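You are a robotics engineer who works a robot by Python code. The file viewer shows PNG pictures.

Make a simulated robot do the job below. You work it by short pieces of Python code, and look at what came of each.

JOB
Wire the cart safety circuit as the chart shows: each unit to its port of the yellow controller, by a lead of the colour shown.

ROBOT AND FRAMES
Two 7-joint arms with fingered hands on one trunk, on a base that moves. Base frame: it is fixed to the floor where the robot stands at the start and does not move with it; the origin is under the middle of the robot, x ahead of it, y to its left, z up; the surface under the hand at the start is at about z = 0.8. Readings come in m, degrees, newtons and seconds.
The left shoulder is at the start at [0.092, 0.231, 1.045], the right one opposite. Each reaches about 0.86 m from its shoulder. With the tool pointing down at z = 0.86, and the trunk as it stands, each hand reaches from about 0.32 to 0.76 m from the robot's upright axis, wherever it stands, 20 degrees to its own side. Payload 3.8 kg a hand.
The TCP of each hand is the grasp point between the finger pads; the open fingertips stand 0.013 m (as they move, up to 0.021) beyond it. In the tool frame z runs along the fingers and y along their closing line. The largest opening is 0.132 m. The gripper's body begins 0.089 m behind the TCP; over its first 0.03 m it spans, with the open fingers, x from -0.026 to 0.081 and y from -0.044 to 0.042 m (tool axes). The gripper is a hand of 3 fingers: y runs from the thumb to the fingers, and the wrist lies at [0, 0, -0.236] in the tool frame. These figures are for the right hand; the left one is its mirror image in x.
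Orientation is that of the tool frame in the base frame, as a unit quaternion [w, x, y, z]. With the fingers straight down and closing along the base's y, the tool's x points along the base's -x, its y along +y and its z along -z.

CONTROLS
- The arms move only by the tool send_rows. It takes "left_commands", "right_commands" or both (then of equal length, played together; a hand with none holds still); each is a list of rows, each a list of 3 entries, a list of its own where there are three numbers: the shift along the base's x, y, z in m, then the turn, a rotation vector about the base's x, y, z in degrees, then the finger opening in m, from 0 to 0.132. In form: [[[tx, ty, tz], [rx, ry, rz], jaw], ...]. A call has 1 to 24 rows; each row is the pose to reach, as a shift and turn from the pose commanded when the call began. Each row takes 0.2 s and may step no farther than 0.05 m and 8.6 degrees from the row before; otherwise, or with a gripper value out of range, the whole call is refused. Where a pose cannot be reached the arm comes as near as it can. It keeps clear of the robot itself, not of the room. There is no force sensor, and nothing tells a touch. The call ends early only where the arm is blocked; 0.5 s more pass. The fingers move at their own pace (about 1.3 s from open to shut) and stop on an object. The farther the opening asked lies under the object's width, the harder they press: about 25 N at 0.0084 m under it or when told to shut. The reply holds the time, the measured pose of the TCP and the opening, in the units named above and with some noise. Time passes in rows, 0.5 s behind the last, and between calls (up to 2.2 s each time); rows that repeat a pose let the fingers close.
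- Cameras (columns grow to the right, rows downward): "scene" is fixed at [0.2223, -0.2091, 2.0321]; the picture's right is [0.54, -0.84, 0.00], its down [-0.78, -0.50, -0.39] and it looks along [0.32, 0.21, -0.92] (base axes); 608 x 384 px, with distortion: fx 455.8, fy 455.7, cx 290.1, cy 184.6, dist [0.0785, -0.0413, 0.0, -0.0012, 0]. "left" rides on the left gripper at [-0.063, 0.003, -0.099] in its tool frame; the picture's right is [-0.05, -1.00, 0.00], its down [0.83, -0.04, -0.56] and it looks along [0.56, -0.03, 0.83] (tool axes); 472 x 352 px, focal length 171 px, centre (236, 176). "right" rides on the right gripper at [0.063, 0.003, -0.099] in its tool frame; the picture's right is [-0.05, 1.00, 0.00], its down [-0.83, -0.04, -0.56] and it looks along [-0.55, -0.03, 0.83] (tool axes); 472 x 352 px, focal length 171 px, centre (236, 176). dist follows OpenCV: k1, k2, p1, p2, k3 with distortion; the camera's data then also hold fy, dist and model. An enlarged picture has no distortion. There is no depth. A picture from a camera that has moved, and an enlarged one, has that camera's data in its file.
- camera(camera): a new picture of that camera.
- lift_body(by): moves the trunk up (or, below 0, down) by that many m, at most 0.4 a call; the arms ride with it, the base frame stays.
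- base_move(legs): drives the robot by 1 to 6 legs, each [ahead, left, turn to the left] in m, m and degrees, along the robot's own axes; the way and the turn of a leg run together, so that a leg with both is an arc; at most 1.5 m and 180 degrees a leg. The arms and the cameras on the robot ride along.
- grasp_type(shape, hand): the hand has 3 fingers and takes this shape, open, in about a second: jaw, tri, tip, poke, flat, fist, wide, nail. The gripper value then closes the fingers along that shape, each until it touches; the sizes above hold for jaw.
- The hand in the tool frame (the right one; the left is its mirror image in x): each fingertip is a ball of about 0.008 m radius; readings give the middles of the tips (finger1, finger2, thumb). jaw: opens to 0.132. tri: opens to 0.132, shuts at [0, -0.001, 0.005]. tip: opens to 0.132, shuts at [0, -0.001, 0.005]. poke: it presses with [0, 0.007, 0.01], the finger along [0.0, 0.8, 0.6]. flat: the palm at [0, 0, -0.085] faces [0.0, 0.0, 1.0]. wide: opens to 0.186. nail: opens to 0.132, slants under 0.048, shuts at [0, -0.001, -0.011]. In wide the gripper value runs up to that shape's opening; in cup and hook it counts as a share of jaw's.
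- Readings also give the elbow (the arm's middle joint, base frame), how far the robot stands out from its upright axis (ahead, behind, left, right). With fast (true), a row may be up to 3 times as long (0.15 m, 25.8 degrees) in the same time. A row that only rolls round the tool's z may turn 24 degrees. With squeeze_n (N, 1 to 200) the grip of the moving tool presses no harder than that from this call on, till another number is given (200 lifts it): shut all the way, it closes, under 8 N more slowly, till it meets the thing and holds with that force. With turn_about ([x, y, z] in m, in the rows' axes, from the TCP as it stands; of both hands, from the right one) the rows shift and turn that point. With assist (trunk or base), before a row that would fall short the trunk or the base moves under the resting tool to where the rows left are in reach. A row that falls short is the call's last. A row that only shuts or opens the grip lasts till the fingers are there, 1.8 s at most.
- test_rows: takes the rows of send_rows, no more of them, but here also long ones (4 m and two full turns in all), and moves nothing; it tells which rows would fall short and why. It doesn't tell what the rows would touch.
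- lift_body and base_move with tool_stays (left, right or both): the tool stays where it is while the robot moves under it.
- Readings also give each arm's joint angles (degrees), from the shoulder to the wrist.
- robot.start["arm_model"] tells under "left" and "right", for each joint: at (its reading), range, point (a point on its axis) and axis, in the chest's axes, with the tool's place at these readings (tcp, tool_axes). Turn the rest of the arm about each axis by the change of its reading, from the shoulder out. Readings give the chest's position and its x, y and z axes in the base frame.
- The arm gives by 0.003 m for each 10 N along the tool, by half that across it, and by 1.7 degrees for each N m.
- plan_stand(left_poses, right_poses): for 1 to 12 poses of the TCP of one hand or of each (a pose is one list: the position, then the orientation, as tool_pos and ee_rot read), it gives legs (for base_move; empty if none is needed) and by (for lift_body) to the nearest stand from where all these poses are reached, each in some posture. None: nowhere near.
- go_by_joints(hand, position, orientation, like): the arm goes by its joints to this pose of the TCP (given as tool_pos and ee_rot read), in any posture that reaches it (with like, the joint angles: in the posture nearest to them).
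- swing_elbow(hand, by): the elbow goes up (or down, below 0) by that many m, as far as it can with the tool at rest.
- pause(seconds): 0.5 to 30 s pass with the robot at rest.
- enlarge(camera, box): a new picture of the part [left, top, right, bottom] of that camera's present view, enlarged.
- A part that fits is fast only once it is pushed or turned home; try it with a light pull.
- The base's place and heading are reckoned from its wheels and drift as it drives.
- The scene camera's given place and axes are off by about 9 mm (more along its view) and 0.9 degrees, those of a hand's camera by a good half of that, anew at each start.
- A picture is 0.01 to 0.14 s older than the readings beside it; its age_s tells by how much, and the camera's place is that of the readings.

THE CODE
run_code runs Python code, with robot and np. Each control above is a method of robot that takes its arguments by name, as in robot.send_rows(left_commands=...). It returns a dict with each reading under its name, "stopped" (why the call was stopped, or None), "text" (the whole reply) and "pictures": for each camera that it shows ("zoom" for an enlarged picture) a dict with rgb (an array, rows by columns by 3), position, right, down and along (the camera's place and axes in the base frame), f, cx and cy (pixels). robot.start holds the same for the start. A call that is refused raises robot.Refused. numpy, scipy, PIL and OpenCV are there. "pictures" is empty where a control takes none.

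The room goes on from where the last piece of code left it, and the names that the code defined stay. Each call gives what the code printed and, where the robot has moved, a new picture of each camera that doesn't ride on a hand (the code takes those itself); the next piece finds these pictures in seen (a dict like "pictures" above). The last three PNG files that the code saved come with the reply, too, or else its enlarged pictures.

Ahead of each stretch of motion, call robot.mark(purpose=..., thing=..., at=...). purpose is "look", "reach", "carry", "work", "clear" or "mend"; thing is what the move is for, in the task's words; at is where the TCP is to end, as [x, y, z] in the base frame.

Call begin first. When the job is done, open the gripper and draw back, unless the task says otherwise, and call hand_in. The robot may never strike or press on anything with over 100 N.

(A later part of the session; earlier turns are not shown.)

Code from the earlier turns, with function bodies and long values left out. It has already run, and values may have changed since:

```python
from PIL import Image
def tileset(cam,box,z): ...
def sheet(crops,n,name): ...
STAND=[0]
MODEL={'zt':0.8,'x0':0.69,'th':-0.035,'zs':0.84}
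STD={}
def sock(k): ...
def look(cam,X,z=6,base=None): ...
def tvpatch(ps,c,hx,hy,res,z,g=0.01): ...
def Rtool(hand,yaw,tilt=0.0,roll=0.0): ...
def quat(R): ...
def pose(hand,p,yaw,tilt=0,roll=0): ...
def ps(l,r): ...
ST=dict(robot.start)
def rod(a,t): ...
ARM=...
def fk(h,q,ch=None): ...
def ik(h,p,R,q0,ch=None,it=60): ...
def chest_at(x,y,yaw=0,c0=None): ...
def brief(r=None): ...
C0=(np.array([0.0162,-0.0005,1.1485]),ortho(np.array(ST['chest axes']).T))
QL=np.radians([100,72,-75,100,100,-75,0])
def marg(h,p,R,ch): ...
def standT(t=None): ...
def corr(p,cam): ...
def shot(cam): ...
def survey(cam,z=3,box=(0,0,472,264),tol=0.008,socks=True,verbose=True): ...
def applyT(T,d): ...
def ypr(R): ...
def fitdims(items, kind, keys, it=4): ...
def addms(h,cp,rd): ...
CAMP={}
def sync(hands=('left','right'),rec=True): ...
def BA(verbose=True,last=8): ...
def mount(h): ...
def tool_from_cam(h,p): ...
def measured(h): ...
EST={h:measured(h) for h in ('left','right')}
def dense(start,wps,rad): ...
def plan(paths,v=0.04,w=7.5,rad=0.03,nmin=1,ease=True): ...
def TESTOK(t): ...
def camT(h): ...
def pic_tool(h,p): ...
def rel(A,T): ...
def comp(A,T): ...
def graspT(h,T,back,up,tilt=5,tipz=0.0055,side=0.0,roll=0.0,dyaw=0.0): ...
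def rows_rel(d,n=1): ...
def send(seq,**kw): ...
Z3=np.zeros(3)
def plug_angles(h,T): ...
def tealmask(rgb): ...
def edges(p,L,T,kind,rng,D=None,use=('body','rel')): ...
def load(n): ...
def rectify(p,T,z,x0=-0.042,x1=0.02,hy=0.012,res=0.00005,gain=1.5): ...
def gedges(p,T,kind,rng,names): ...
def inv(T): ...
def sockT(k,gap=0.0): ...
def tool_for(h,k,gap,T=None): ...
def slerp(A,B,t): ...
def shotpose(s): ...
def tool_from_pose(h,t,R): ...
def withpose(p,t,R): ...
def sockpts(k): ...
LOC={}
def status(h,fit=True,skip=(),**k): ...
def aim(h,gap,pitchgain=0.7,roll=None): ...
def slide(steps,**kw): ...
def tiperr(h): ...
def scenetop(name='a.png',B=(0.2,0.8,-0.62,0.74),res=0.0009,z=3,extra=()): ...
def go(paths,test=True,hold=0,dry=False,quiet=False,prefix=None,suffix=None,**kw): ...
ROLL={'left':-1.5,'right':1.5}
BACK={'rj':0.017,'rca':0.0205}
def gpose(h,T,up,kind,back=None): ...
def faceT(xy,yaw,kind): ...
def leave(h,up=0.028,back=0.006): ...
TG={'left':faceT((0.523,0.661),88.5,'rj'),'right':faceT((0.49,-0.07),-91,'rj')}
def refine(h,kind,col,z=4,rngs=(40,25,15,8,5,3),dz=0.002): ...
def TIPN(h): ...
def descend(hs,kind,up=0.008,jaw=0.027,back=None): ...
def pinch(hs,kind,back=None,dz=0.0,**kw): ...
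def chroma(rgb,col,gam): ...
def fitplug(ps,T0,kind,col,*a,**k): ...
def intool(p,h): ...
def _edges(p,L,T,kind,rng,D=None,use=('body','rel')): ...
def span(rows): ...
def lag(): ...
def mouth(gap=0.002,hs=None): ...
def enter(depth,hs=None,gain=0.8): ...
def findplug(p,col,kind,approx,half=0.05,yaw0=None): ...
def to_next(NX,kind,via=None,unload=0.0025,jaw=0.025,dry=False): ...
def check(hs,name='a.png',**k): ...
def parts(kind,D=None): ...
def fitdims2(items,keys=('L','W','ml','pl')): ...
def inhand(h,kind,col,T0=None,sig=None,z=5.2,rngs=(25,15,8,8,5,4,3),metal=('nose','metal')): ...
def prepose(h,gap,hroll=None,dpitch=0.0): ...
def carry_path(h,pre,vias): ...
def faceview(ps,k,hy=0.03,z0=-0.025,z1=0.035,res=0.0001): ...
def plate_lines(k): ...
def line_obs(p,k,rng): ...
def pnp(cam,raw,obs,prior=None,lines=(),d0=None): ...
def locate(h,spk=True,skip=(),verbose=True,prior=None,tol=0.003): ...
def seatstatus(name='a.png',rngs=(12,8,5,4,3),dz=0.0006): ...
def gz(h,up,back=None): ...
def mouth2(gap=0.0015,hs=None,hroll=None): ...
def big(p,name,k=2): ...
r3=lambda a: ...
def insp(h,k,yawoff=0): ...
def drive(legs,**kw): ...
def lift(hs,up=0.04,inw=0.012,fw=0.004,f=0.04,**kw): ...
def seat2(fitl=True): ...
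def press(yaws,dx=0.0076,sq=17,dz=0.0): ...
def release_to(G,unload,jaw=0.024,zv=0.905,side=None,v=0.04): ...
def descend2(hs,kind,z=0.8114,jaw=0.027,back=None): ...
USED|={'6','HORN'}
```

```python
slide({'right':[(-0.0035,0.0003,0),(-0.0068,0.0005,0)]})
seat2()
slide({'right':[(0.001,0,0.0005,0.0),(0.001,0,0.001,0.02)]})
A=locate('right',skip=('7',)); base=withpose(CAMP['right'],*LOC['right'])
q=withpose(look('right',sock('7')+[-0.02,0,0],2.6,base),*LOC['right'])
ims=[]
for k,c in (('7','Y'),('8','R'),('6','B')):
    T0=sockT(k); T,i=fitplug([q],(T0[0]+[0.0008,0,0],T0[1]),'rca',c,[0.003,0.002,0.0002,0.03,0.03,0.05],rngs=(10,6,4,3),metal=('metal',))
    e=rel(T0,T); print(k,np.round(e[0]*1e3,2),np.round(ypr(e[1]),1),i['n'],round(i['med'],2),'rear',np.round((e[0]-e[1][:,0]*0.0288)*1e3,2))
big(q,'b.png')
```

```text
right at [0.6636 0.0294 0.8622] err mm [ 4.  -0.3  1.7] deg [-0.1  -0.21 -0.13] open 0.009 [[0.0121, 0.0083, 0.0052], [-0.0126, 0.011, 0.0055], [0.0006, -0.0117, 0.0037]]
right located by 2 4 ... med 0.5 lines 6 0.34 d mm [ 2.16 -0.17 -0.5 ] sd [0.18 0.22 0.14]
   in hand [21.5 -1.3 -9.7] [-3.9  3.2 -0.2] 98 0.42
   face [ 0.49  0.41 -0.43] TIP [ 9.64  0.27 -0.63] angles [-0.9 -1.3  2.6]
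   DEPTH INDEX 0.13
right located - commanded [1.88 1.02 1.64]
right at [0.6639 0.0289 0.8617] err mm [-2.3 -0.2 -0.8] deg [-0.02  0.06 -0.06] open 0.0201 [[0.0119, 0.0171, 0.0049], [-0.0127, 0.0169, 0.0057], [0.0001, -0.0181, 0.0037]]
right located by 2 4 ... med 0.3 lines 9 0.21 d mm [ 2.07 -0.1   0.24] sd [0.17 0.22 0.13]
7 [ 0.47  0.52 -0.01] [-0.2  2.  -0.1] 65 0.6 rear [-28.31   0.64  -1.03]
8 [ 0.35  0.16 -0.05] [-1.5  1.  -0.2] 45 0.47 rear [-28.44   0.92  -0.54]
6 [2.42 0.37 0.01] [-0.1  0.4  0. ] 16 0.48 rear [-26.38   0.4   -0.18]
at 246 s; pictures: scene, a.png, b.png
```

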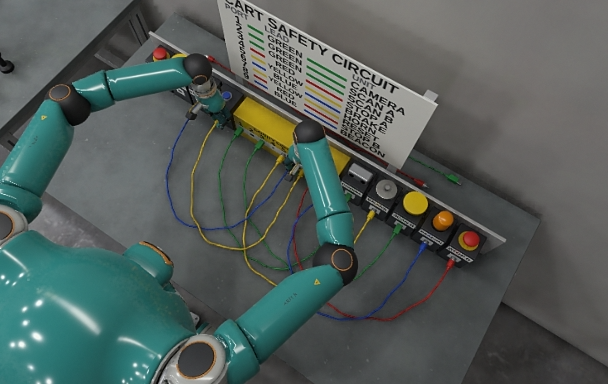

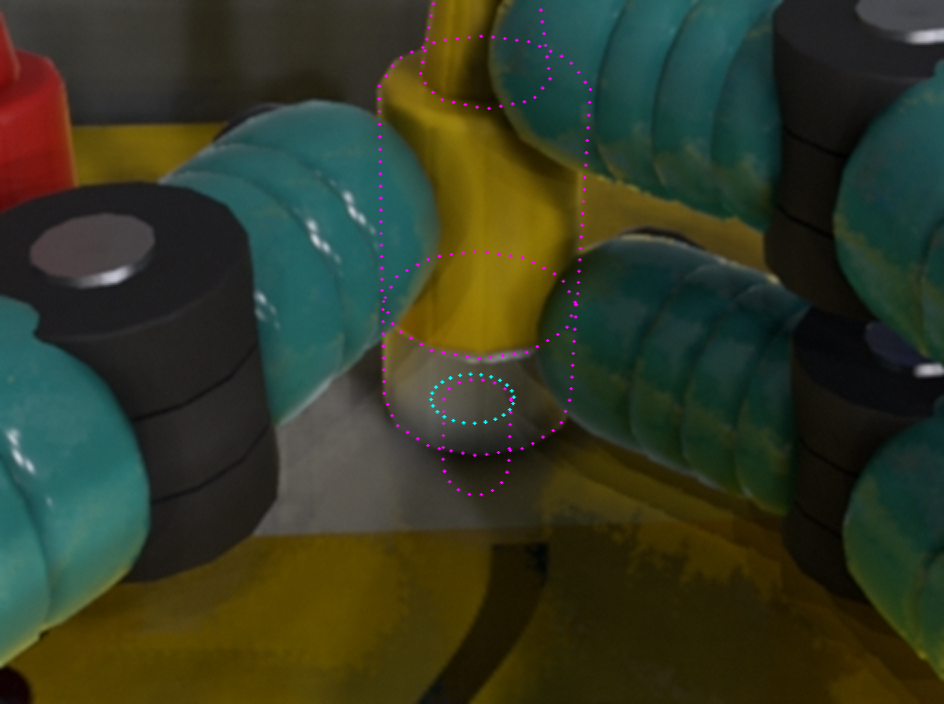

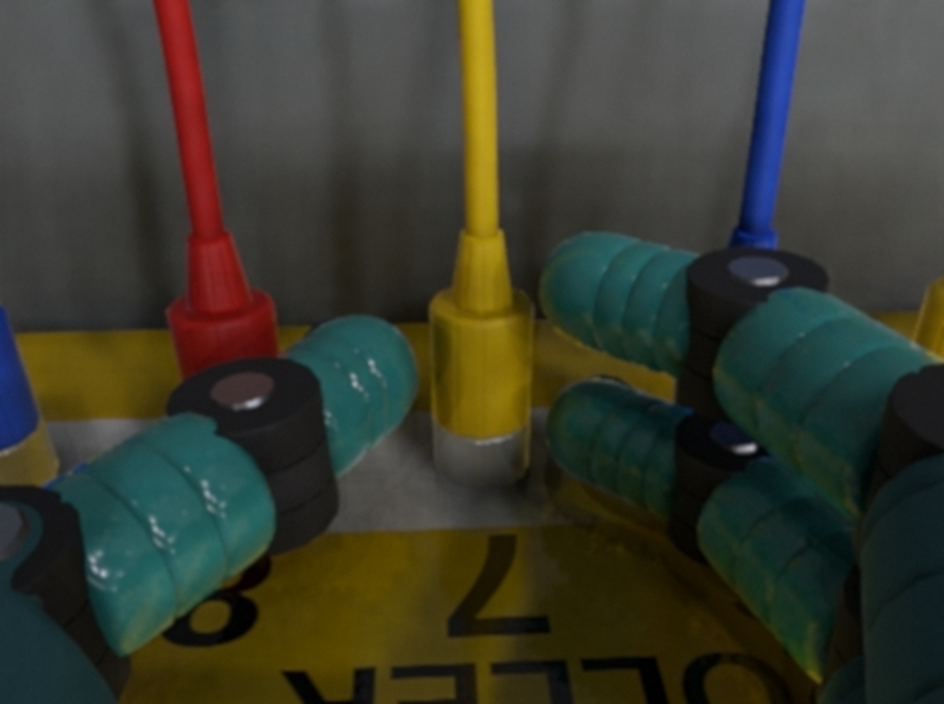

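```python
USED|={'7','RESET'}
pa=look('scene',np.r_[0.875,0.50,0.8],5); pb=look('scene',np.r_[0.87,-0.30,0.8],5)
big(pa,'a.png'); big(pb,'b.png')
R2={'left':findplug(pa,'R','rca',(0.875,0.50)),'right':findplug(pb,'R','rca',(0.84,-0.265))}
G3={'right':findplug(pb,'G','rj',(0.90,-0.345))}
print({k:v for k,v in ST.items() if k not in ('text',)}.keys())
print(ST['text'])
```

```text
found R [0.8722 0.506  0.8059] yaw 85.8 35 0.28
found R [ 0.8318 -0.2852  0.8059] yaw -92.8 42 0.09
found G [ 0.8912 -0.3547  0.8056] yaw -91.7 56 0.11
dict_keys(['stopped', 'clock', 'left_tool_pos', 'left_ee_rot', 'left_opening', 'left_shape', 'left_fingertips', 'left_joint angles', 'left_elbow', 'right_tool_pos', 'right_ee_rot', 'right_opening', 'right_shape', 'right_fingertips', 'right_joint angles', 'right_elbow', 'trunk travel left (down, up)', 'robot x, y, heading', 'stands out', 'chest position', 'chest axes', 'pictures', 'arm_model', "left joints allow a turn about the tool's z of", "right joints allow a turn about the tool's z of"])
clock: 246.0
left_tool_pos: [0.68, 0.3238, 0.8609]
left_ee_rot: [0.03, 0.997, -0.065, 0.013]
left_opening: 0.0118
left_shape: jaw
left_fingertips: [[-0.0121, 0.0133, 0.0054], [0.0119, 0.0116, 0.0053], [-0.0002, -0.011, 0.0031]]
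left_joint angles: [88.3, 43.6, -66.7, 67.8, 84.2, -83.9, -56.1]
left_elbow: [0.4328, 0.515, 1.1139]
right_tool_pos: [0.6654, 0.0319, 0.8623]
right_ee_rot: [0.006, -0.006, 1.0, 0.027]
right_opening: 0.0201
right_shape: tip
right_fingertips: [[0.0119, 0.0171, 0.0049], [-0.0127, 0.0169, 0.0057], [0.0001, -0.0181, 0.0037]]
right_joint angles: [84.6, 40.6, -59.2, 71.5, 77.9, -89.4, -44.1]
right_elbow: [0.4372, -0.1785, 1.0949]
right joints allow a turn about the tool's z of: [220.0, -120.0]
trunk travel left (down, up): [-0.447, 0.034]
robot x, y, heading: [0.0824, 0.1596, 0.4]
stands out: [0.647, 0.28, 0.42, 0.416]
chest position: [0.0913, 0.1617, 1.1516]
chest axes: [[0.9628, 0.0086, -0.2702], [-0.0088, 1.0, 0.0002], [0.2702, 0.0022, 0.9628]]
at 246 s; pictures: a.png, b.png
```

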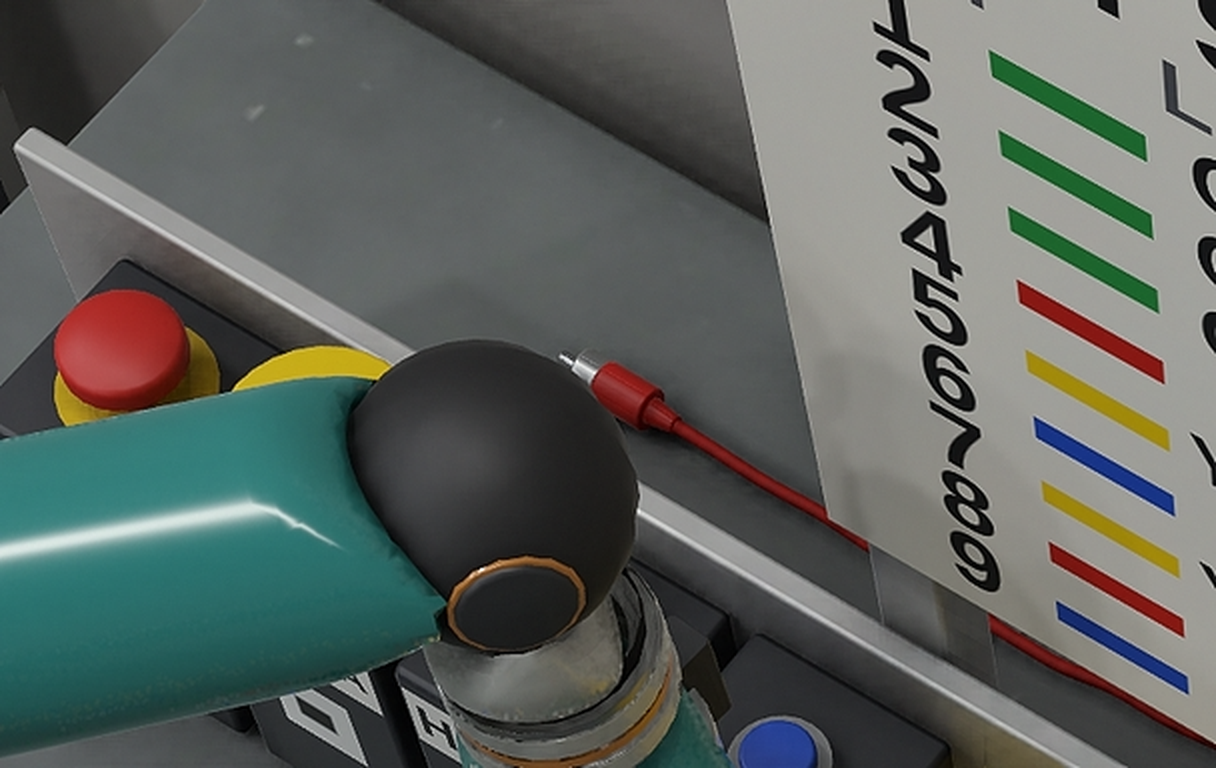

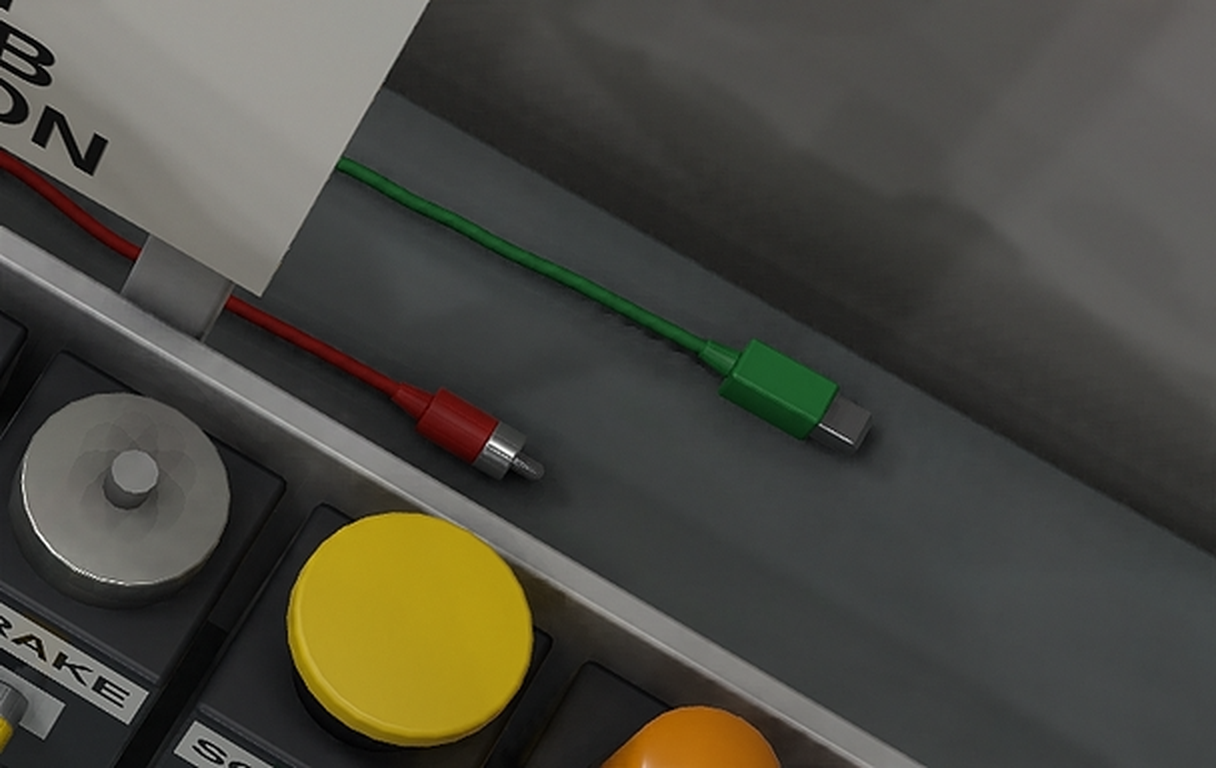

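```python
G3['left']=faceT((0.925,0.436),88,'rj')
def gl(h,T,kind,lean=0,up=0.0105):
    # lean: wrist towards the robot (-x)
    return graspT(h,T,BACK[kind],up,tilt=3,roll=ROLL[h]+(-lean if h=='left' else lean))
for h,T in (('left',R2['left']),('right',R2['right'])):
    g=gl(h,T,'rca',10); print(h,g[0],g[1][:,2])
def PS(g): return list(map(float,g[0]))+list(map(float,quat(g[1])))
for nm,L,kind in (('R2',R2,'rca'),('G3',G3,'rj')):
    for lean in (0,10,20):
        print(nm,lean,end=': '); ps([PS(gl('left',L['left'],kind,lean))],[PS(gl('right',L['right'],kind,lean))])
        print('   left only',end=': '); ps([PS(gl('left',L['left'],kind,lean))],None)
        print('   right only',end=': '); ps(None,[PS(gl('right',L['right'],kind,lean))])
```

```text
left [0.8697 0.4872 0.8143] [ 0.2024  0.0375 -0.9786]
right [ 0.8317 -0.2662  0.8143] [ 0.1963 -0.0621 -0.9786]
R2 0: legs: None
by: None
   left only: legs: [[0.075, 0.075, 0.0], [0.0, 0.0, -30.0]]
by: 0.0
   right only: legs: [[0.075, -0.225, 0.0], [0.0, 0.0, 30.0]]
by: 0.0
R2 10: legs: None
by: None
   left only: legs: [[0.075, 0.075, 0.0], [0.0, 0.0, -30.0]]
by: 0.0
   right only: legs: [[0.075, -0.075, 0.0], [0.0, 0.0, 30.0]]
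by: 0.0
R2 20: legs: None
by: None
   left only: legs: [[0.075, 0.0, 0.0], [0.0, 0.0, -30.0]]
by: 0.0
   right only: legs: [[0.075, -0.075, 0.0], [0.0, 0.0, 15.0]]
by: 0.0
G3 0: legs: None
by: None
   left only: legs: [[0.0, 0.15, 0.0], [0.0, 0.0, -60.0]]
by: -0.1
   right only: legs: [[0.075, -0.225, 0.0], [0.0, 0.0, 30.0]]
by: 0.0
G3 10: legs: None
by: None
   left only: legs: [[0.075, 0.0, 0.0], [0.0, 0.0, -30.0]]
by: 0.0
   right only: legs: [[0.075, -0.225, 0.0], [0.0, 0.0, 30.0]]
by: 0.0
G3 20: legs: None
by: None
   left only: legs: [[0.075, 0.075, 0.0], [0.0, 0.0, -30.0]]
by: 0.0
   right only: legs: [[0.075, -0.225, 0.0], [0.0, 0.0, 30.0]]
by: 0.0
at 246 s; pictures: scene
```

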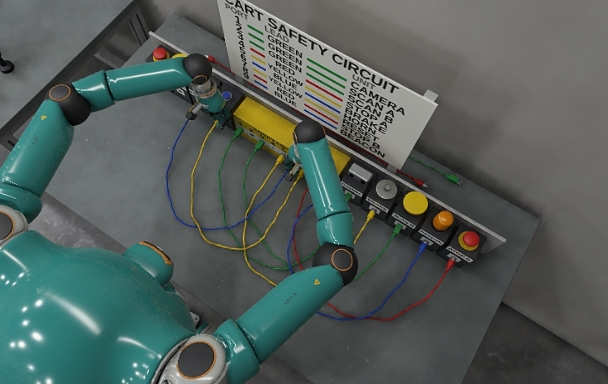

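```python
import time
t0=time.time()
def rp(xy,yaw): return gpose('right',faceT(xy,yaw,'rca'),0.0105,'rca')
poses=[('left',gl('left',R2['left'],'rca',5)),('left',gl('left',G3['left'],'rj',12)),('left',insp('left','STOPA',-5)),('left',insp('left','SCANA',-3)),('right',insp('right','4',4)),('right',insp('right','2',3)),('right',rp((0.55,0.47),-70)),('right',rp((0.50,0.45),-90))]
for yaw in (-30,-20,-10):
  for bx in (0.15,0.18):
    for by in (0.2,0.27,0.34,0.41):
        ch=chest_at(bx,by,yaw,C0)
        print(yaw,bx,by,' '.join('%4d'%round(max(-199,marg(h,*g,ch))) for h,g in poses))
print(time.time()-t0)
T=scenetop('b.png',B=(0.2,1.0,-0.62,0.76),res=0.0009,z=4)
```

```text
-30 0.15 0.2   27   22   24   26    7  -23 -199 -199
-30 0.15 0.27   29   22   27   23   14    5 -158 -149
-30 0.15 0.34   29   19   24   23   17   13  -79    1
-30 0.15 0.41   26   14   24   26   17   16    9   15
-30 0.18 0.2   33   30   20   19   18    7 -199 -199
-30 0.18 0.27   35   29   21   16   23   17 -199 -120
-30 0.18 0.34   35   27   17   17   25   22  -36    3
-30 0.18 0.41   33   22   17   20   25   25   11   16
-20 0.15 0.2   19   12   38   32   21   10 -199 -146
-20 0.15 0.27   20   11   33   30   26   19 -176  -43
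-20 0.15 0.34   19    5   31   31   28   25    6   12
-20 0.15 0.41   15  -13   32   35   28   27   20   25
-20 0.18 0.2   27   22   31   25   28   20 -195 -142
-20 0.18 0.27   28   20   26   23   33   27  -99  -18
-20 0.18 0.34   27   17   24   25   35   32    8   13
-20 0.18 0.41   24    9   25   29   35   34   21   25
-10 0.15 0.2    6   -4   45   40   31   23 -199 -114
-10 0.15 0.27    7  -12   41   39   35   30    1    8
-10 0.15 0.34    4  -26   40   40   37   34   18   22
-10 0.15 0.41   -7  -47   40   39   38   37   31   35
-10 0.18 0.2   18    9   38   33   37   29 -199  -92
-10 0.18 0.27   18    6   34   32   38   36    4    9
-10 0.18 0.34   16   -3   33   34   39   38   19   22
-10 0.18 0.41   11  -19   34   39   39   39   32   35
7.356275796890259
at 246 s; pictures: b.png
```

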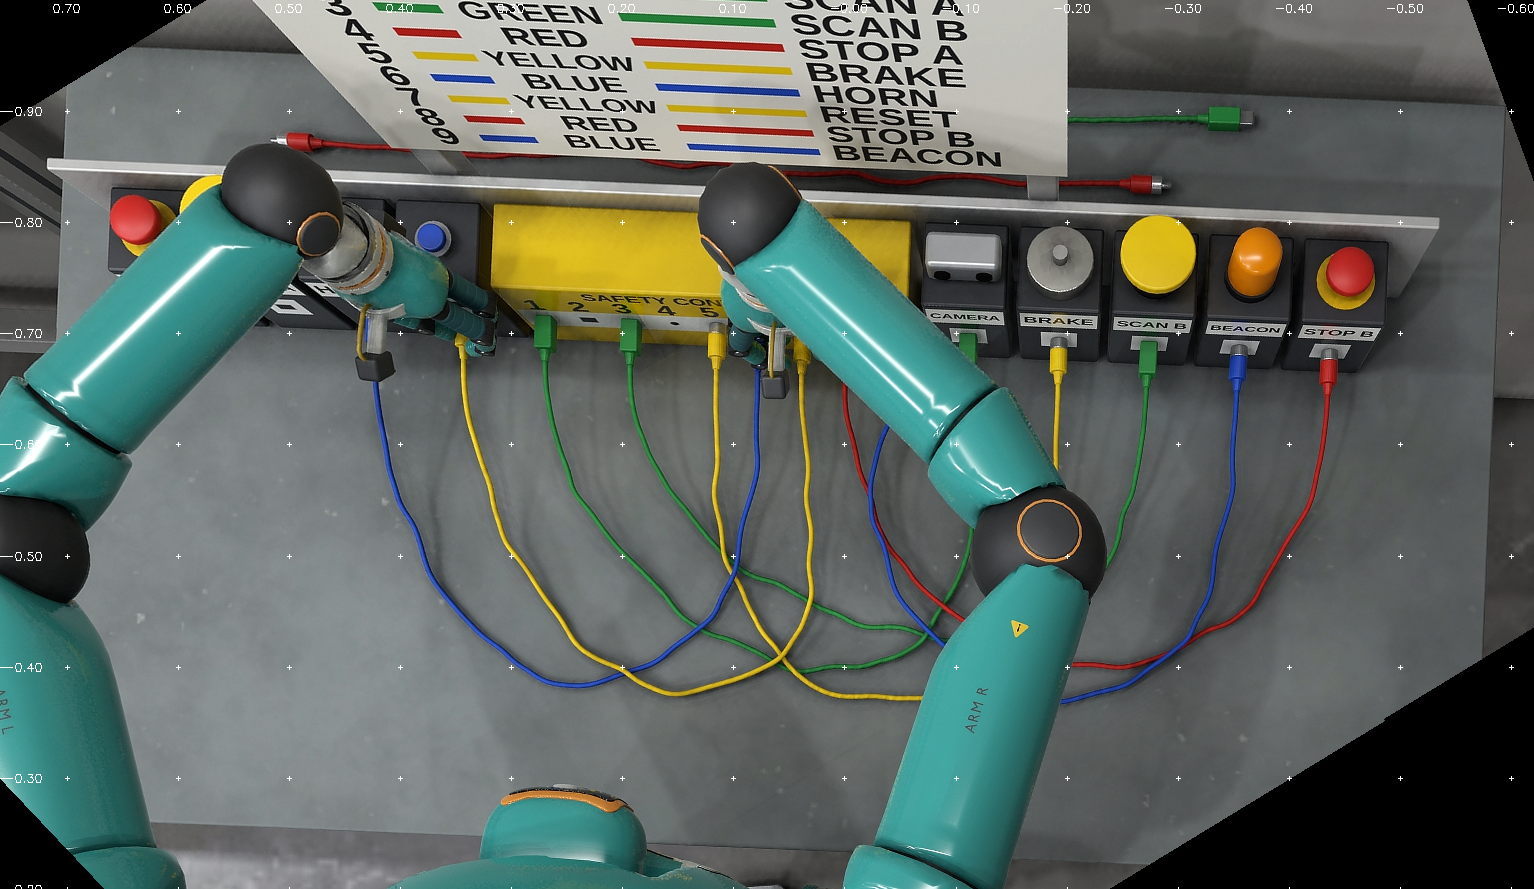

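```python
Lp=[PS(poses[i][1]) for i in (0,1,2,3)]
for extra in ([(0.50,0.45,-90)],[(0.52,0.50,-80)],[(0.52,0.56,-80)],[(0.52,0.64,-80)]):
    Rp=[PS(poses[i][1]) for i in (4,5)]+[PS(rp(e[:2],e[2])) for e in extra]
    print(extra,end=' '); ps(Lp,Rp)
# room ahead: symmetric far poses
for x in (0.80,0.84,0.87,0.9):
    print(x,end=' '); ps([pose('left',[x,0.60,0.98],0)],[pose('right',[x,0.10,0.98],0)])
big(shot('scene'),'a.png')
```

```text
[(0.5, 0.45, -90)] legs: [[0.075, 0.225, 0.0], [0.0, 0.0, -30.0]]
by: 0.0
[(0.52, 0.5, -80)] legs: None
by: None
[(0.52, 0.56, -80)] legs: None
by: None
[(0.52, 0.64, -80)] legs: None
by: None
0.8 legs: None
by: None
0.84 legs: None
by: None
0.87 legs: None
by: None
0.9 legs: None
by: None
at 246 s; pictures: scene, a.png
```

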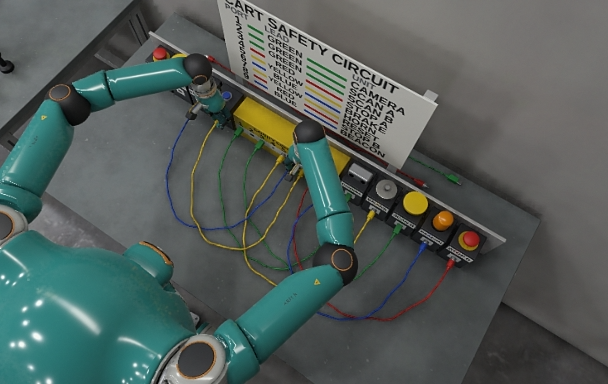

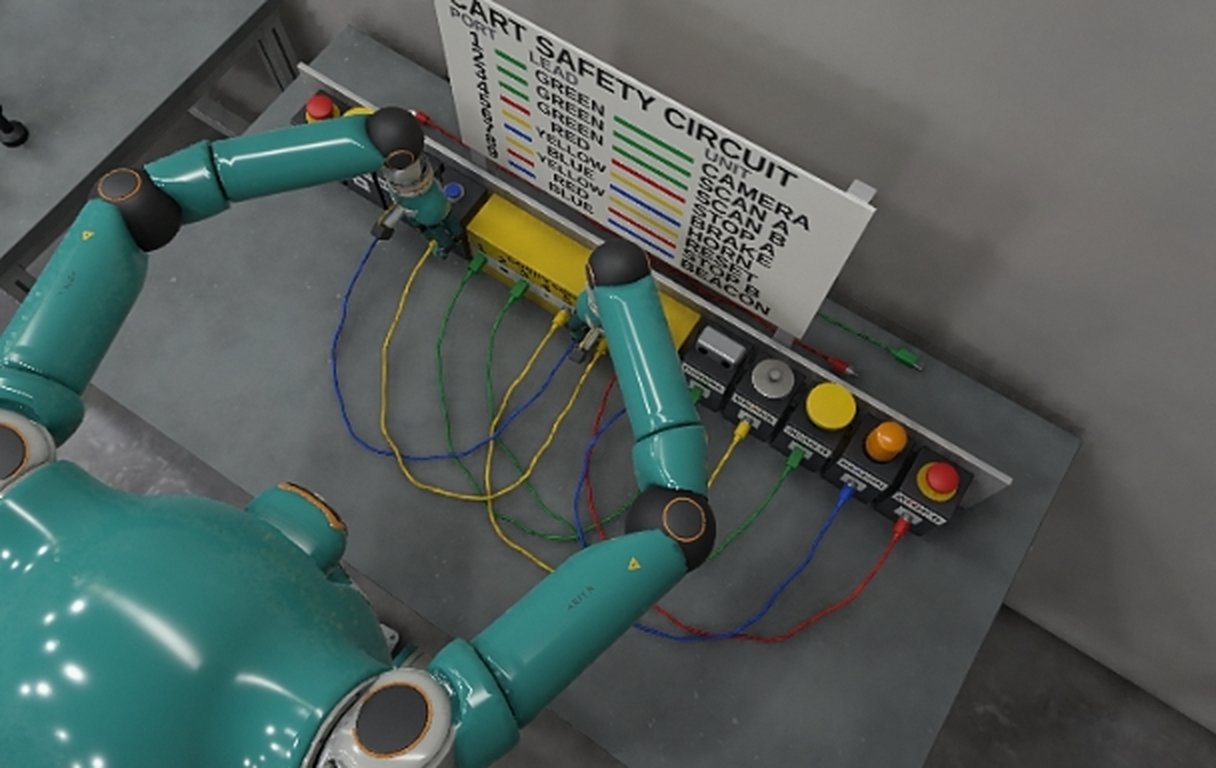

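```python
def Rl_(head,phi,tilt=3): return Rtool('left',head,tilt,-phi)
print(Rl_(88,90)[:,2])
HP=[((0.87,0.487,0.815),86,6),((0.875,0.49,0.98),86,10),((0.87,0.50,1.2),86,48),((0.86,0.52,1.5),88,88),((0.83,0.53,1.77),90,118),((0.68,0.53,1.77),92,105),((0.53,0.52,1.75),95,88),((0.50,0.50,1.58),100,50),((0.51,0.62,1.47),98,35),((0.54,0.78,1.30),90,15),((0.58,0.66,1.05),45,5),((0.63,0.57,0.90),5,0)]
ch=chest_at(0.157,0.385,-28,C0); q=np.radians(ST['left_joint angles']); lo,hi=ARM['left']['rg'].T
q=QL.copy()
for i in range(len(HP)-1):
    for f in (0,0.5):
        p=np.array(HP[i][0])*(1-f)+np.array(HP[i+1][0])*f; R=Rl_(HP[i][1]*(1-f)+HP[i+1][1]*f,HP[i][2]*(1-f)+HP[i+1][2]*f)
        q,e,PP=ik('left',p,R,q,ch,it=40); print(np.round(p,2),np.round(np.degrees(q)),'err %.4f'%e,'elbow',np.round(PP[3],2))
```

```text
[ 0.9998  0.0175 -0.    ]
[0.87 0.49 0.82] [ 81.  69. -76.  70.  87. -72.  45.] err 0.0000 elbow [0.63 0.67 1.13]
[0.87 0.49 0.9 ] [ 88.  74. -75.  76.  88. -78.  47.] err 0.0000 elbow [0.62 0.68 1.17]
[0.88 0.49 0.98] [ 98.  78. -78.  77.  91. -84.  46.] err 0.0000 elbow [0.62 0.69 1.21]
[0.87 0.5  1.09] [107.  89. -76.  95.  81. -83.  56.] err 0.0000 elbow [0.58 0.73 1.25]
[0.87 0.5  1.2 ] [113.  94. -70. 105.  69. -84.  61.] err 0.0000 elbow [0.56 0.75 1.27]
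[0.86 0.51 1.35] [120.  94. -62. 104.  57. -88.  58.] err 0.0000 elbow [0.55 0.75 1.29]
[0.86 0.52 1.5 ] [124.  88. -52.  96.  41. -85.  49.] err 0.0000 elbow [0.57 0.72 1.3 ]
[0.84 0.52 1.64] [128.  76. -40.  81.  25. -79.  35.] err 0.0000 elbow [0.58 0.67 1.33]
[0.83 0.53 1.77] [138.  59. -26.  55.   5. -60.  19.] err 0.0000 elbow [0.57 0.58 1.37]
[0.76 0.53 1.77] [141.  53. -15.  64.  -2. -79.   9.] err 0.0000 elbow [0.56 0.56 1.39]
[0.68 0.53 1.77] [148.  42.  -4.  65. -17. -94.  -2.] err 0.0000 elbow [0.52 0.51 1.42]
[0.6  0.52 1.76] [160.  23.  19.  61. -51. -98. -17.] err 0.0000 elbow [0.44 0.44 1.45]
[0.53 0.52 1.75] [ 170.   15.   27.   51.  -70. -105.  -18.] err 0.0229 elbow [0.37 0.43 1.47]
[0.52 0.51 1.66] [ 170.    8.   40.   55.  -92. -115.  -22.] err 0.0287 elbow [0.35 0.4  1.45]
[0.5  0.5  1.58] [ 170.   -1.   59.   62. -119. -115.  -26.] err 0.0503 elbow [0.34 0.37 1.43]
[0.5  0.56 1.52] [ 170.    0.   59.   77. -126. -115.  -41.] err 0.0234 elbow [0.34 0.37 1.44]
[0.51 0.62 1.47] [ 168.    6.   56.   87. -131. -115.  -57.] err 0.0036 elbow [0.36 0.39 1.44]
[0.52 0.7  1.38] [ 160.   19.   54.   98. -132. -112.  -80.] err 0.0000 elbow [0.44 0.43 1.44]
[0.54 0.78 1.3 ] [ 152.   33.   59.  101. -130. -105.  -95.] err 0.0000 elbow [0.51 0.49 1.42]
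[0.56 0.72 1.18] [ 144.   23.   75.  123. -127.  -94. -117.] err 0.0000 elbow [0.53 0.43 1.38]
[0.58 0.66 1.05] [ 137.   12.   97.  137. -113.  -81. -135.] err 0.0000 elbow [0.53 0.37 1.32]
[0.6  0.62 0.98] [ 130.    3.  111.  138.  -99.  -79. -149.] err 0.0000 elbow [0.53 0.33 1.26]
at 246 s; pictures: none, as the robot has not moved
```

```python
def track(HP,ch,q0,h='left',n=2,show=True):
    q=q0.copy(); lo,hi=ARM[h]['rg'].T; worst=99
    for i in range(len(HP)):
        for f in ([1.0] if i==0 else np.arange(1,n+1)/n):
            a=HP[max(i-1,0)]; b=HP[i]
            p=np.array(a[0])*(1-f)+np.array(b[0])*f; R=Rl_(a[1]*(1-f)+b[1]*f,a[2]*(1-f)+b[2]*f)
            q,e,PP=ik(h,p,R,q,ch,it=40); m=np.degrees(np.minimum(q-lo,hi-q)).min(); worst=min(worst,m if e<0.002 else -e*1000)
            if show: print(np.round(p,2),np.round(np.degrees(q)),'err %.4f m %.0f'%(e,m),'elbow',np.round(PP[3],2))
    return q,worst
UP=[((0.87,0.487,0.815),86,6),((0.875,0.49,0.98),86,10),((0.87,0.50,1.2),86,48),((0.86,0.51,1.5),84,88),((0.84,0.51,1.76),80,120)]
S1=(0.157,0.385,-28); qtop,w=track(UP,chest_at(*S1,C0),QL,show=False); print(np.round(np.degrees(qtop)),w)
for S2 in [(0.05,0.31,-10),(0.08,0.31,0),(0.05,0.33,-5),(0.02,0.31,-15)]:
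    ch=chest_at(*S2,C0); p,R,_,_=fk('left',qtop,ch); head=80+S2[2]-S1[2]; print(S2,'rides to',np.round(p,3),head)
    DN=[(tuple(p),head,120),((0.60,0.53,1.73),95,105),((0.56,0.48,1.58),95,62),((0.57,0.60,1.48),95,45),((0.58,0.76,1.30),88,20),((0.58,0.66,1.05),45,5),((0.688,0.56,0.86),-5,0)]
    q,w=track(DN,ch,qtop,show=S2==(0.05,0.31,-10)); print('   worst',round(w),'end',np.round(np.degrees(q)),'right',[round(marg('right',*g,ch)) for g in (rp((0.55,0.46),-100),rp((0.52,0.45),-100),insp('right','4',4),insp('right','2',3))])
Lq=[PS((np.array(p),Rl_(hd,ph))) for p,hd,ph in DN[1:5]]+Lp[2:]
ps(Lq,[PS(rp((0.55,0.46),-100))]+[PS(poses[i][1]) for i in (4,5)])
ps(Lq,[PS(rp((0.55,0.54),-100))]+[PS(poses[i][1]) for i in (4,5)])
ps(Lq,[PS(rp((0.55,0.62),-100))]+[PS(poses[i][1]) for i in (4,5)])
```

```text
[134.  63. -26.  58.  17. -54.  20.] 28.60812647227855
(0.05, 0.31, -10) rides to [0.661 0.64  1.76 ] 98
[0.66 0.64 1.76] [132.  59. -18.  58.  13. -55.  15.] err 0.0000 m 38 elbow [0.39 0.63 1.35]
[0.63 0.58 1.74] [134.  54. -15.  66.  10. -72.  15.] err 0.0000 m 36 elbow [0.4  0.6  1.36]
[0.6  0.53 1.73] [138.  48. -15.  68.   7. -87.  15.] err 0.0000 m 28 elbow [0.39 0.57 1.38]
[0.58 0.5  1.66] [ 144.   49.  -25.   67.   21. -109.   21.] err 0.0000 m 6 elbow [0.37 0.57 1.4 ]
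[0.56 0.48 1.58] [ 161.   58.  -66.   62.   65. -113.   39.] err 0.0000 m 2 elbow [0.31 0.61 1.44]
[0.56 0.54 1.53] [ 160.   68.  -71.   68.   76. -114.   38.] err 0.0000 m 1 elbow [0.31 0.66 1.42]
[0.57 0.6  1.48] [ 158.   77.  -75.   71.   82. -115.   35.] err 0.0021 m 0 elbow [0.31 0.7  1.4 ]
[0.57 0.68 1.39] [ 150.   89.  -76.   74.   89. -115.   25.] err 0.0056 m 0 elbow [0.3  0.76 1.35]
[0.58 0.76 1.3 ] [ 139.   96.  -78.   69.   92. -115.   10.] err 0.0031 m 0 elbow [0.29 0.78 1.31]
[0.58 0.71 1.18] [ 117.  103.  -73.   88.  105. -103.    1.] err 0.0000 m 12 elbow [0.28 0.81 1.27]
[0.58 0.66 1.05] [102. 100. -75. 100. 105. -89. -11.] err 0.0000 m 26 elbow [0.29 0.81 1.25]
[0.63 0.61 0.96] [ 94.  85. -76.  91.  99. -81. -33.] err 0.0000 m 34 elbow [0.36 0.77 1.21]
[0.69 0.56 0.86] [ 87.  68. -75.  75.  92. -77. -59.] err 0.0000 m 38 elbow [0.42 0.71 1.15]
   worst -6 end [ 87.  68. -75.  75.  92. -77. -59.] right [-83, -8, 10, 2]
(0.08, 0.31, 0) rides to [0.624 0.741 1.76 ] 108
   worst 4 end [ 93.  55. -78.  71.  91. -78. -59.] right [11, 20, 31, 27]
(0.05, 0.33, -5) rides to [0.63  0.712 1.76 ] 103
   worst 3 end [ 91.  57. -77.  68.  91. -78. -59.] right [-5, 12, 18, 13]
(0.02, 0.31, -15) rides to [0.657 0.585 1.76 ] 93
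   worst -14 end [ 84.  71. -73.  70.  93. -77. -62.] right [-124, -119, -24, -39]
legs: [[0.075, 0.225, 0.0]]
by: 0.0
legs: [[0.075, 0.225, 0.0]]
by: 0.0
legs: None
by: None
at 246 s; pictures: scene
```

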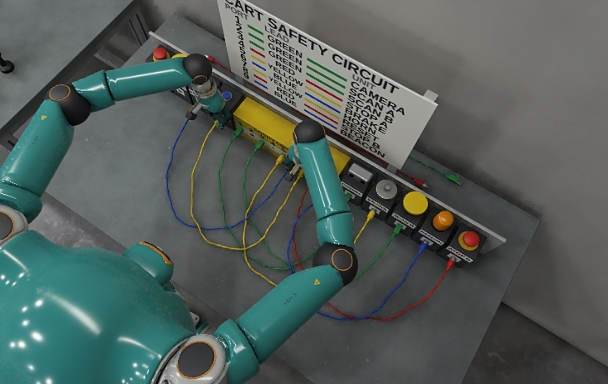

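```python
def base_now():
    x,y,a=ST['robot x, y, heading']; Rz,o=standT(); p=Rz@np.array([x,y,0])+o; return np.array([p[0],p[1],a+np.degrees(STD[STAND[0]][2])])
def leg_to(S):
    b=base_now(); d=rod([0,0,1],-np.radians(b[2]))@np.r_[S[0]-b[0],S[1]-b[1],0]; th=np.radians(S[2]-b[2])
    if abs(th)<1e-3: return [float(d[0]),float(d[1]),0.0]
    M=np.array([[np.sin(th),-(1-np.cos(th))],[1-np.cos(th),np.sin(th)]])/th; a=np.linalg.solve(M,d[:2]); return [float(a[0]),float(a[1]),float(np.degrees(th))]
def ride(S,g):
    """pose to take now so that it rides to g at stand S"""
    b=base_now(); R=rod([0,0,1],np.radians(b[2]-S[2])); return R@(g[0]-np.r_[S[:2],0])+np.r_[b[:2],0],R@g[1]
S1=np.array([0.157,0.385,-28.]); S2=np.array([0.08,0.32,0.])
print(base_now(),leg_to(S1))
gL=ride(S1,(np.array([0.855,0.49,1.025]),Rl_(86,6))); gR=ride(S1,(np.array([0.50,0.16,0.95]),Rtool('right',-75,3,1.5)))
print(gL[0],gR[0])
for h in ('left','right'): EST[h]=measured(h)
A=EST['left']; B=EST['right']
P={'left':[(A[0]+[-0.007,0,0.028],A[1],0.025),(np.array([0.615,0.41,0.96]),slerp(A[1],gL[1],0.4),0.026),(np.array([0.625,0.53,1.02]),slerp(A[1],gL[1],0.82),0.026),(gL[0],gL[1],0.026)],
   'right':[(B[0]+[-0.006,0,0.028],B[1],0.02),(np.array([0.59,0.06,0.93]),slerp(B[1],gR[1],0.4),0.027),(gR[0],gR[1],0.027)]}
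pf={'left':[(np.array([0.0005,0,0]),0.0),(np.array([0.0005,0,0]),0.024)],'right':[(Z3,0.02),(Z3,0.02)]}
rows=go(P,prefix=pf,v=0.04,rad=0.02,dry=True)
```

```text
[0.082  0.1592 0.1498] [0.018660895840595198, 0.23958458821148967, -28.149844373648055]
[0.6479 0.5811 1.025 ] [0.4906 0.1227 0.95  ]
21 rows; test: every row is in reach
left fingertips at the last pose, as now bent (base frame): [[0.664, 0.58, 1.02], [0.653, 0.601, 1.021], [0.636, 0.58, 1.02]]
right fingertips at the last pose, as now bent (base frame): [[0.497, 0.145, 0.944], [0.513, 0.128, 0.945], [0.479, 0.113, 0.945]]
at 246 s; pictures: scene
```

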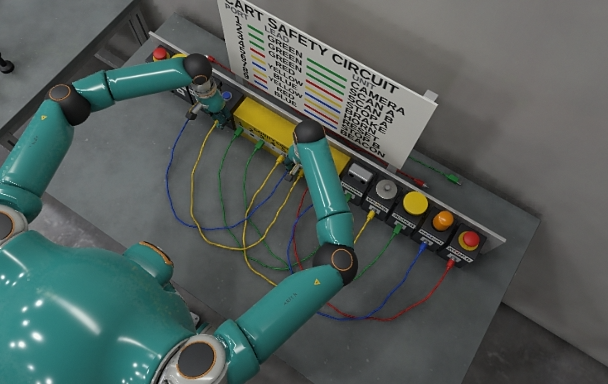

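```python
robot.mark(purpose='reach',thing='red lead behind the rack (STOP A to port 4), left plug',at=gl('left',R2['left'],'rca',3)[0].tolist())
go(P,prefix=pf,v=0.04,rad=0.02,test=False)
drive([leg_to(S1)]); print(base_now())
big(shot('left'),'a.png'); big(shot('right'),'b.png')
```

```text
left 21 rows; at [0.6499 0.5837 1.0239] err mm [ 2.   2.6 -1.1] deg [0.06 0.22 0.2 ] open 0.0271
right 21 rows; at [0.4925 0.1227 0.9496] err mm [ 2.   0.  -0.4] deg [-0.06 -0.18  0.08] open 0.0276
left [0.8527 0.5004 1.0247] open 0.0271 q [ 92  74 -60  73  87 -99  44] elbow [0.61 0.69 1.2 ]
right [0.5013 0.1662 0.9491] open 0.0276 q [ 94  41 -62 112  86 -99  46] elbow [ 0.33 -0.07  1.14]
base [0.1552, 0.3897, -27.6] chest [0.1647, 0.3855, 1.1522] [0.8554, -0.4417, -0.2705] trunk [-0.447, 0.034] t 254.1 stopped None
[  0.1558   0.389  -27.8502]
at 254 s; pictures: scene, a.png, b.png
```

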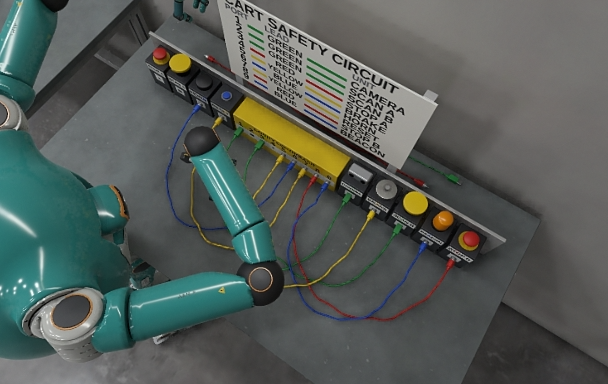

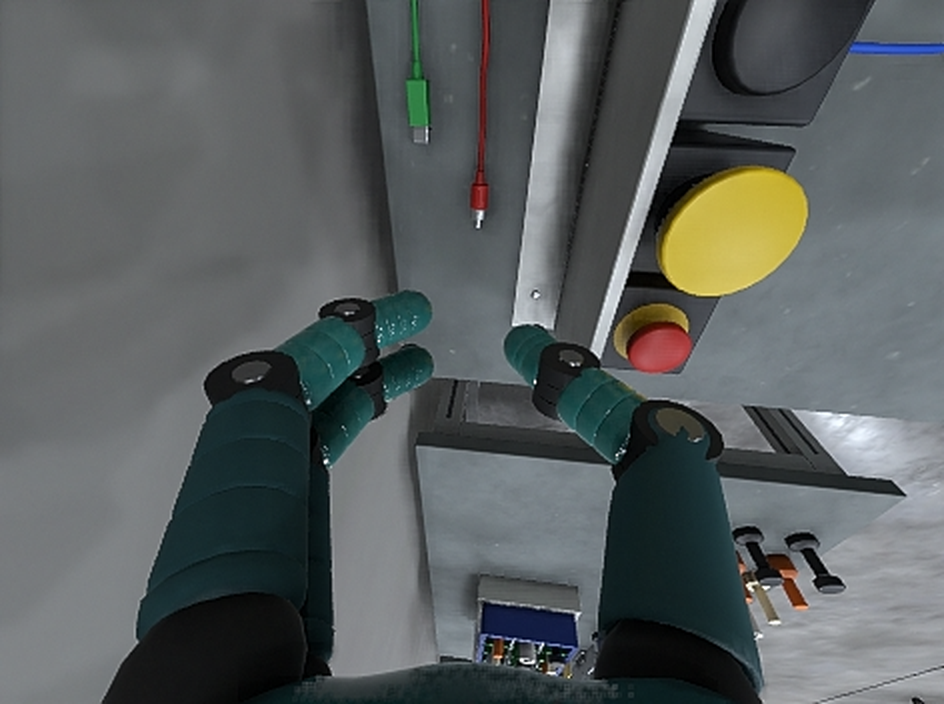

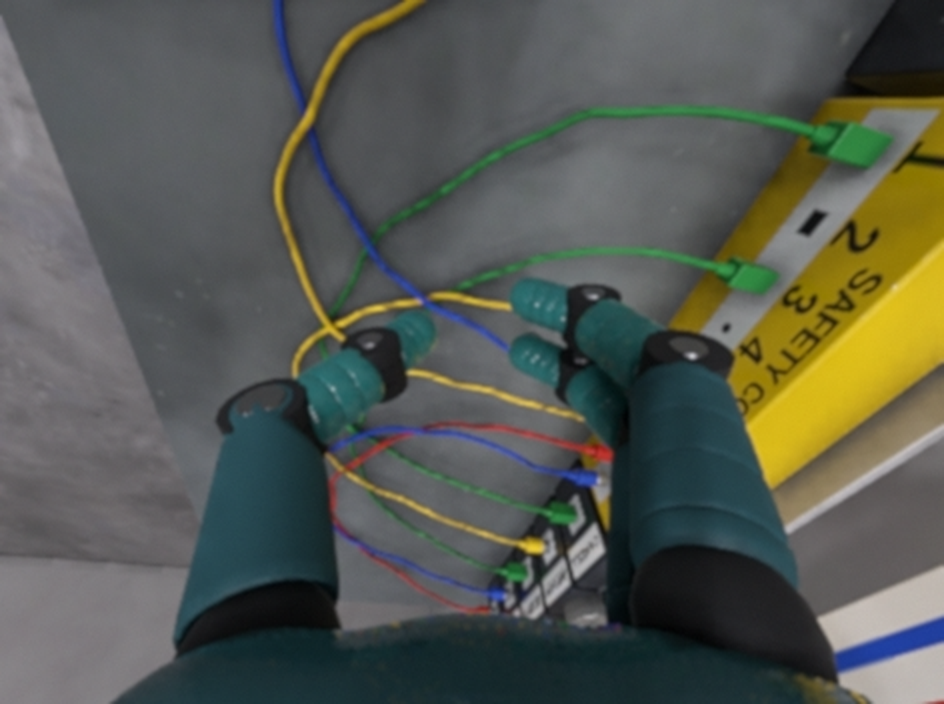

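```python
survey('right',tol=0.014,socks=True); survey('left',tol=0.014,socks=False,z=3,box=(0,0,472,200)); BA(last=2)
pl=[corr(q,'left') for q in tileset('left',(150,0,330,200),4)]
im=tvpatch(pl,(0.885,0.49),0.115,0.12,0.00025,MODEL['zt']+0.003,g=0.02); Image.fromarray(im).save('a.png')
R2['left']=findplug(look('left',np.r_[0.872,0.495,0.805],6),'R','rca',(0.872,0.495))
G3['left']=findplug(look('left',np.r_[0.925,0.425,0.805],6),'G','rj',(0.925,0.425))
```

```text
right specks 31 matched 16 offset [-0.0052 -0.0025]
  4 area 37 off 25.1 px True
left specks 14 matched 13 offset [ 0.0017 -0.0029]
scene mm [-6.71 -3.05 11.22] deg [ 1.19 -0.56 -1.2 ] sd [1.05 1.3  1.83] [0.05 0.04 0.06]
left mm [ 0.44 -4.5  -3.23] deg [ 0.34 -0.25  0.14] sd [0.43 1.12 1.41] [0.03 0.04 0.05]
right mm [ 0.52  1.51 -2.64] deg [-0.44  0.07  0.23] sd [0.47 1.09 1.44] [0.03 0.04 0.05]
{'zt': 0.7982, 'x0': 0.6842, 'th': -0.0427, 'zs': 0.8503} sd [0.0018 0.0006 0.0011 0.0018] {1: array([ 0.0001,  0.0006, -0.0011]), 2: array([-0.0004,  0.0006, -0.0011]), 3: array([ 0.0005,  0.0006, -0.0022]), 4: array([ 0.0005,  0.0009, -0.0022]), 5: array([-0.001 ,  0.    , -0.0044]), 6: array([-0.0011, -0.    , -0.0044]), 7: array([-0.0048,  0.0011, -0.0121])}
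16 right 17 med 0.65 max 14.4 [-0.53 -0.21 -0.4 ] [-0.    0.    0.03]
17 left 13 med 0.54 max 2.7 [-0.63 -0.13 -0.29] [0.03 0.04 0.03]
found R [0.8708 0.5056 0.8057] yaw 87.1 90 0.23
found G [0.916  0.4355 0.8055] yaw 88.1 148 0.27
at 254 s; pictures: a.png
```

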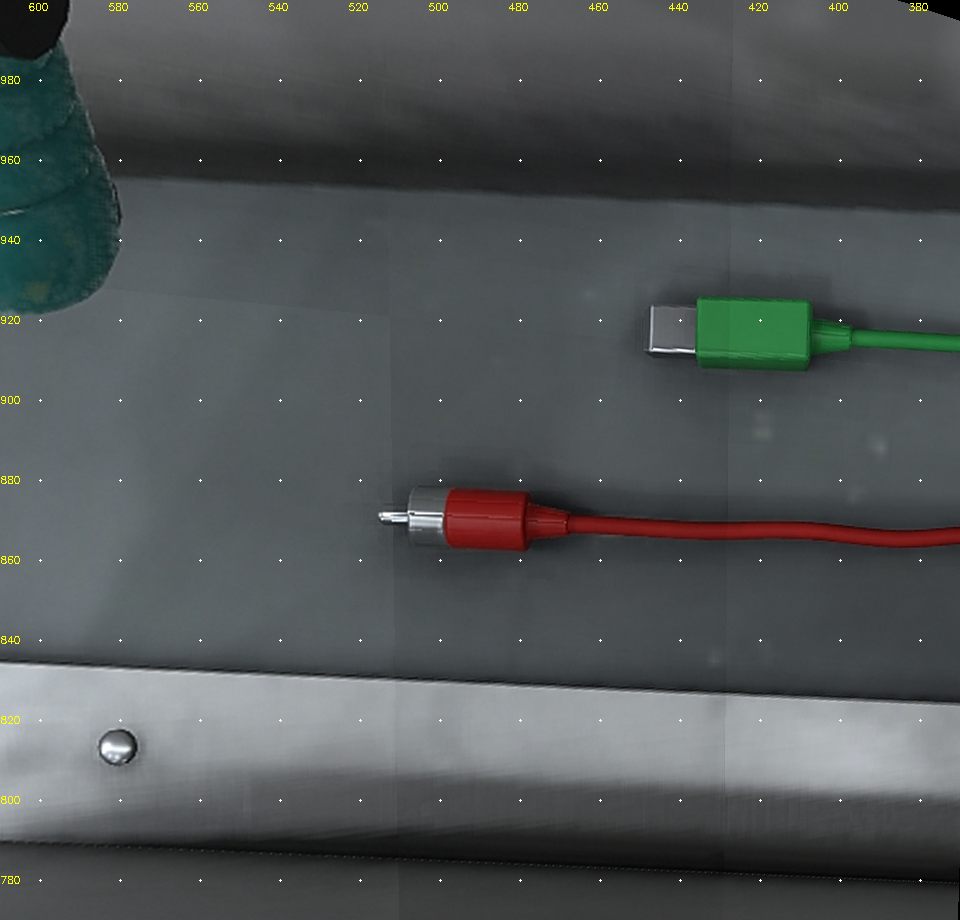

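```python
COL='R'; KIND='rca'; JOB={'left':'STOPA'}; TG['left']=R2['left']; BACK['rca']=0.019
EST['left']=measured('left'); g=gpose('left',TG['left'],0.036,'rca')
go({'left':[(np.r_[g[0][:2],0.975],g[1],0.026),(g[0],g[1],0.026)]},v=0.03,rad=0.02)
im=refine('left','rca','R'); sheet([im],1,'a.png'); big(shot('left'),'b.png'); brief()
```

```text
left 9 rows; at [0.8722 0.4867 0.8393] err mm [ 2.5  0.4 -0.4] deg [ 0.05 -0.02  0.1 ] open 0.0271
left plug [0.8715 0.5064 0.8045] yaw 87.1 157 0.28 tips in plug frame mm [[-31.3, -23.6, 28.9], [-7.3, -23.5, 29.6], [-19.4, 20.6, 29.5]]
left [0.8708 0.4963 0.8397] open 0.0271 q [ 78  63 -64  60  84 -83  40] elbow [0.62 0.66 1.12]
right [0.5024 0.1667 0.9487] open 0.0276 q [ 94  41 -63 112  86 -99  46] elbow [ 0.33 -0.07  1.14]
base [0.1554, 0.39, -27.6] chest [0.1642, 0.3859, 1.1522] [0.8556, -0.4421, -0.2694] trunk [-0.447, 0.034] t 256.3 stopped None
at 256 s; pictures: scene, a.png, b.png
```

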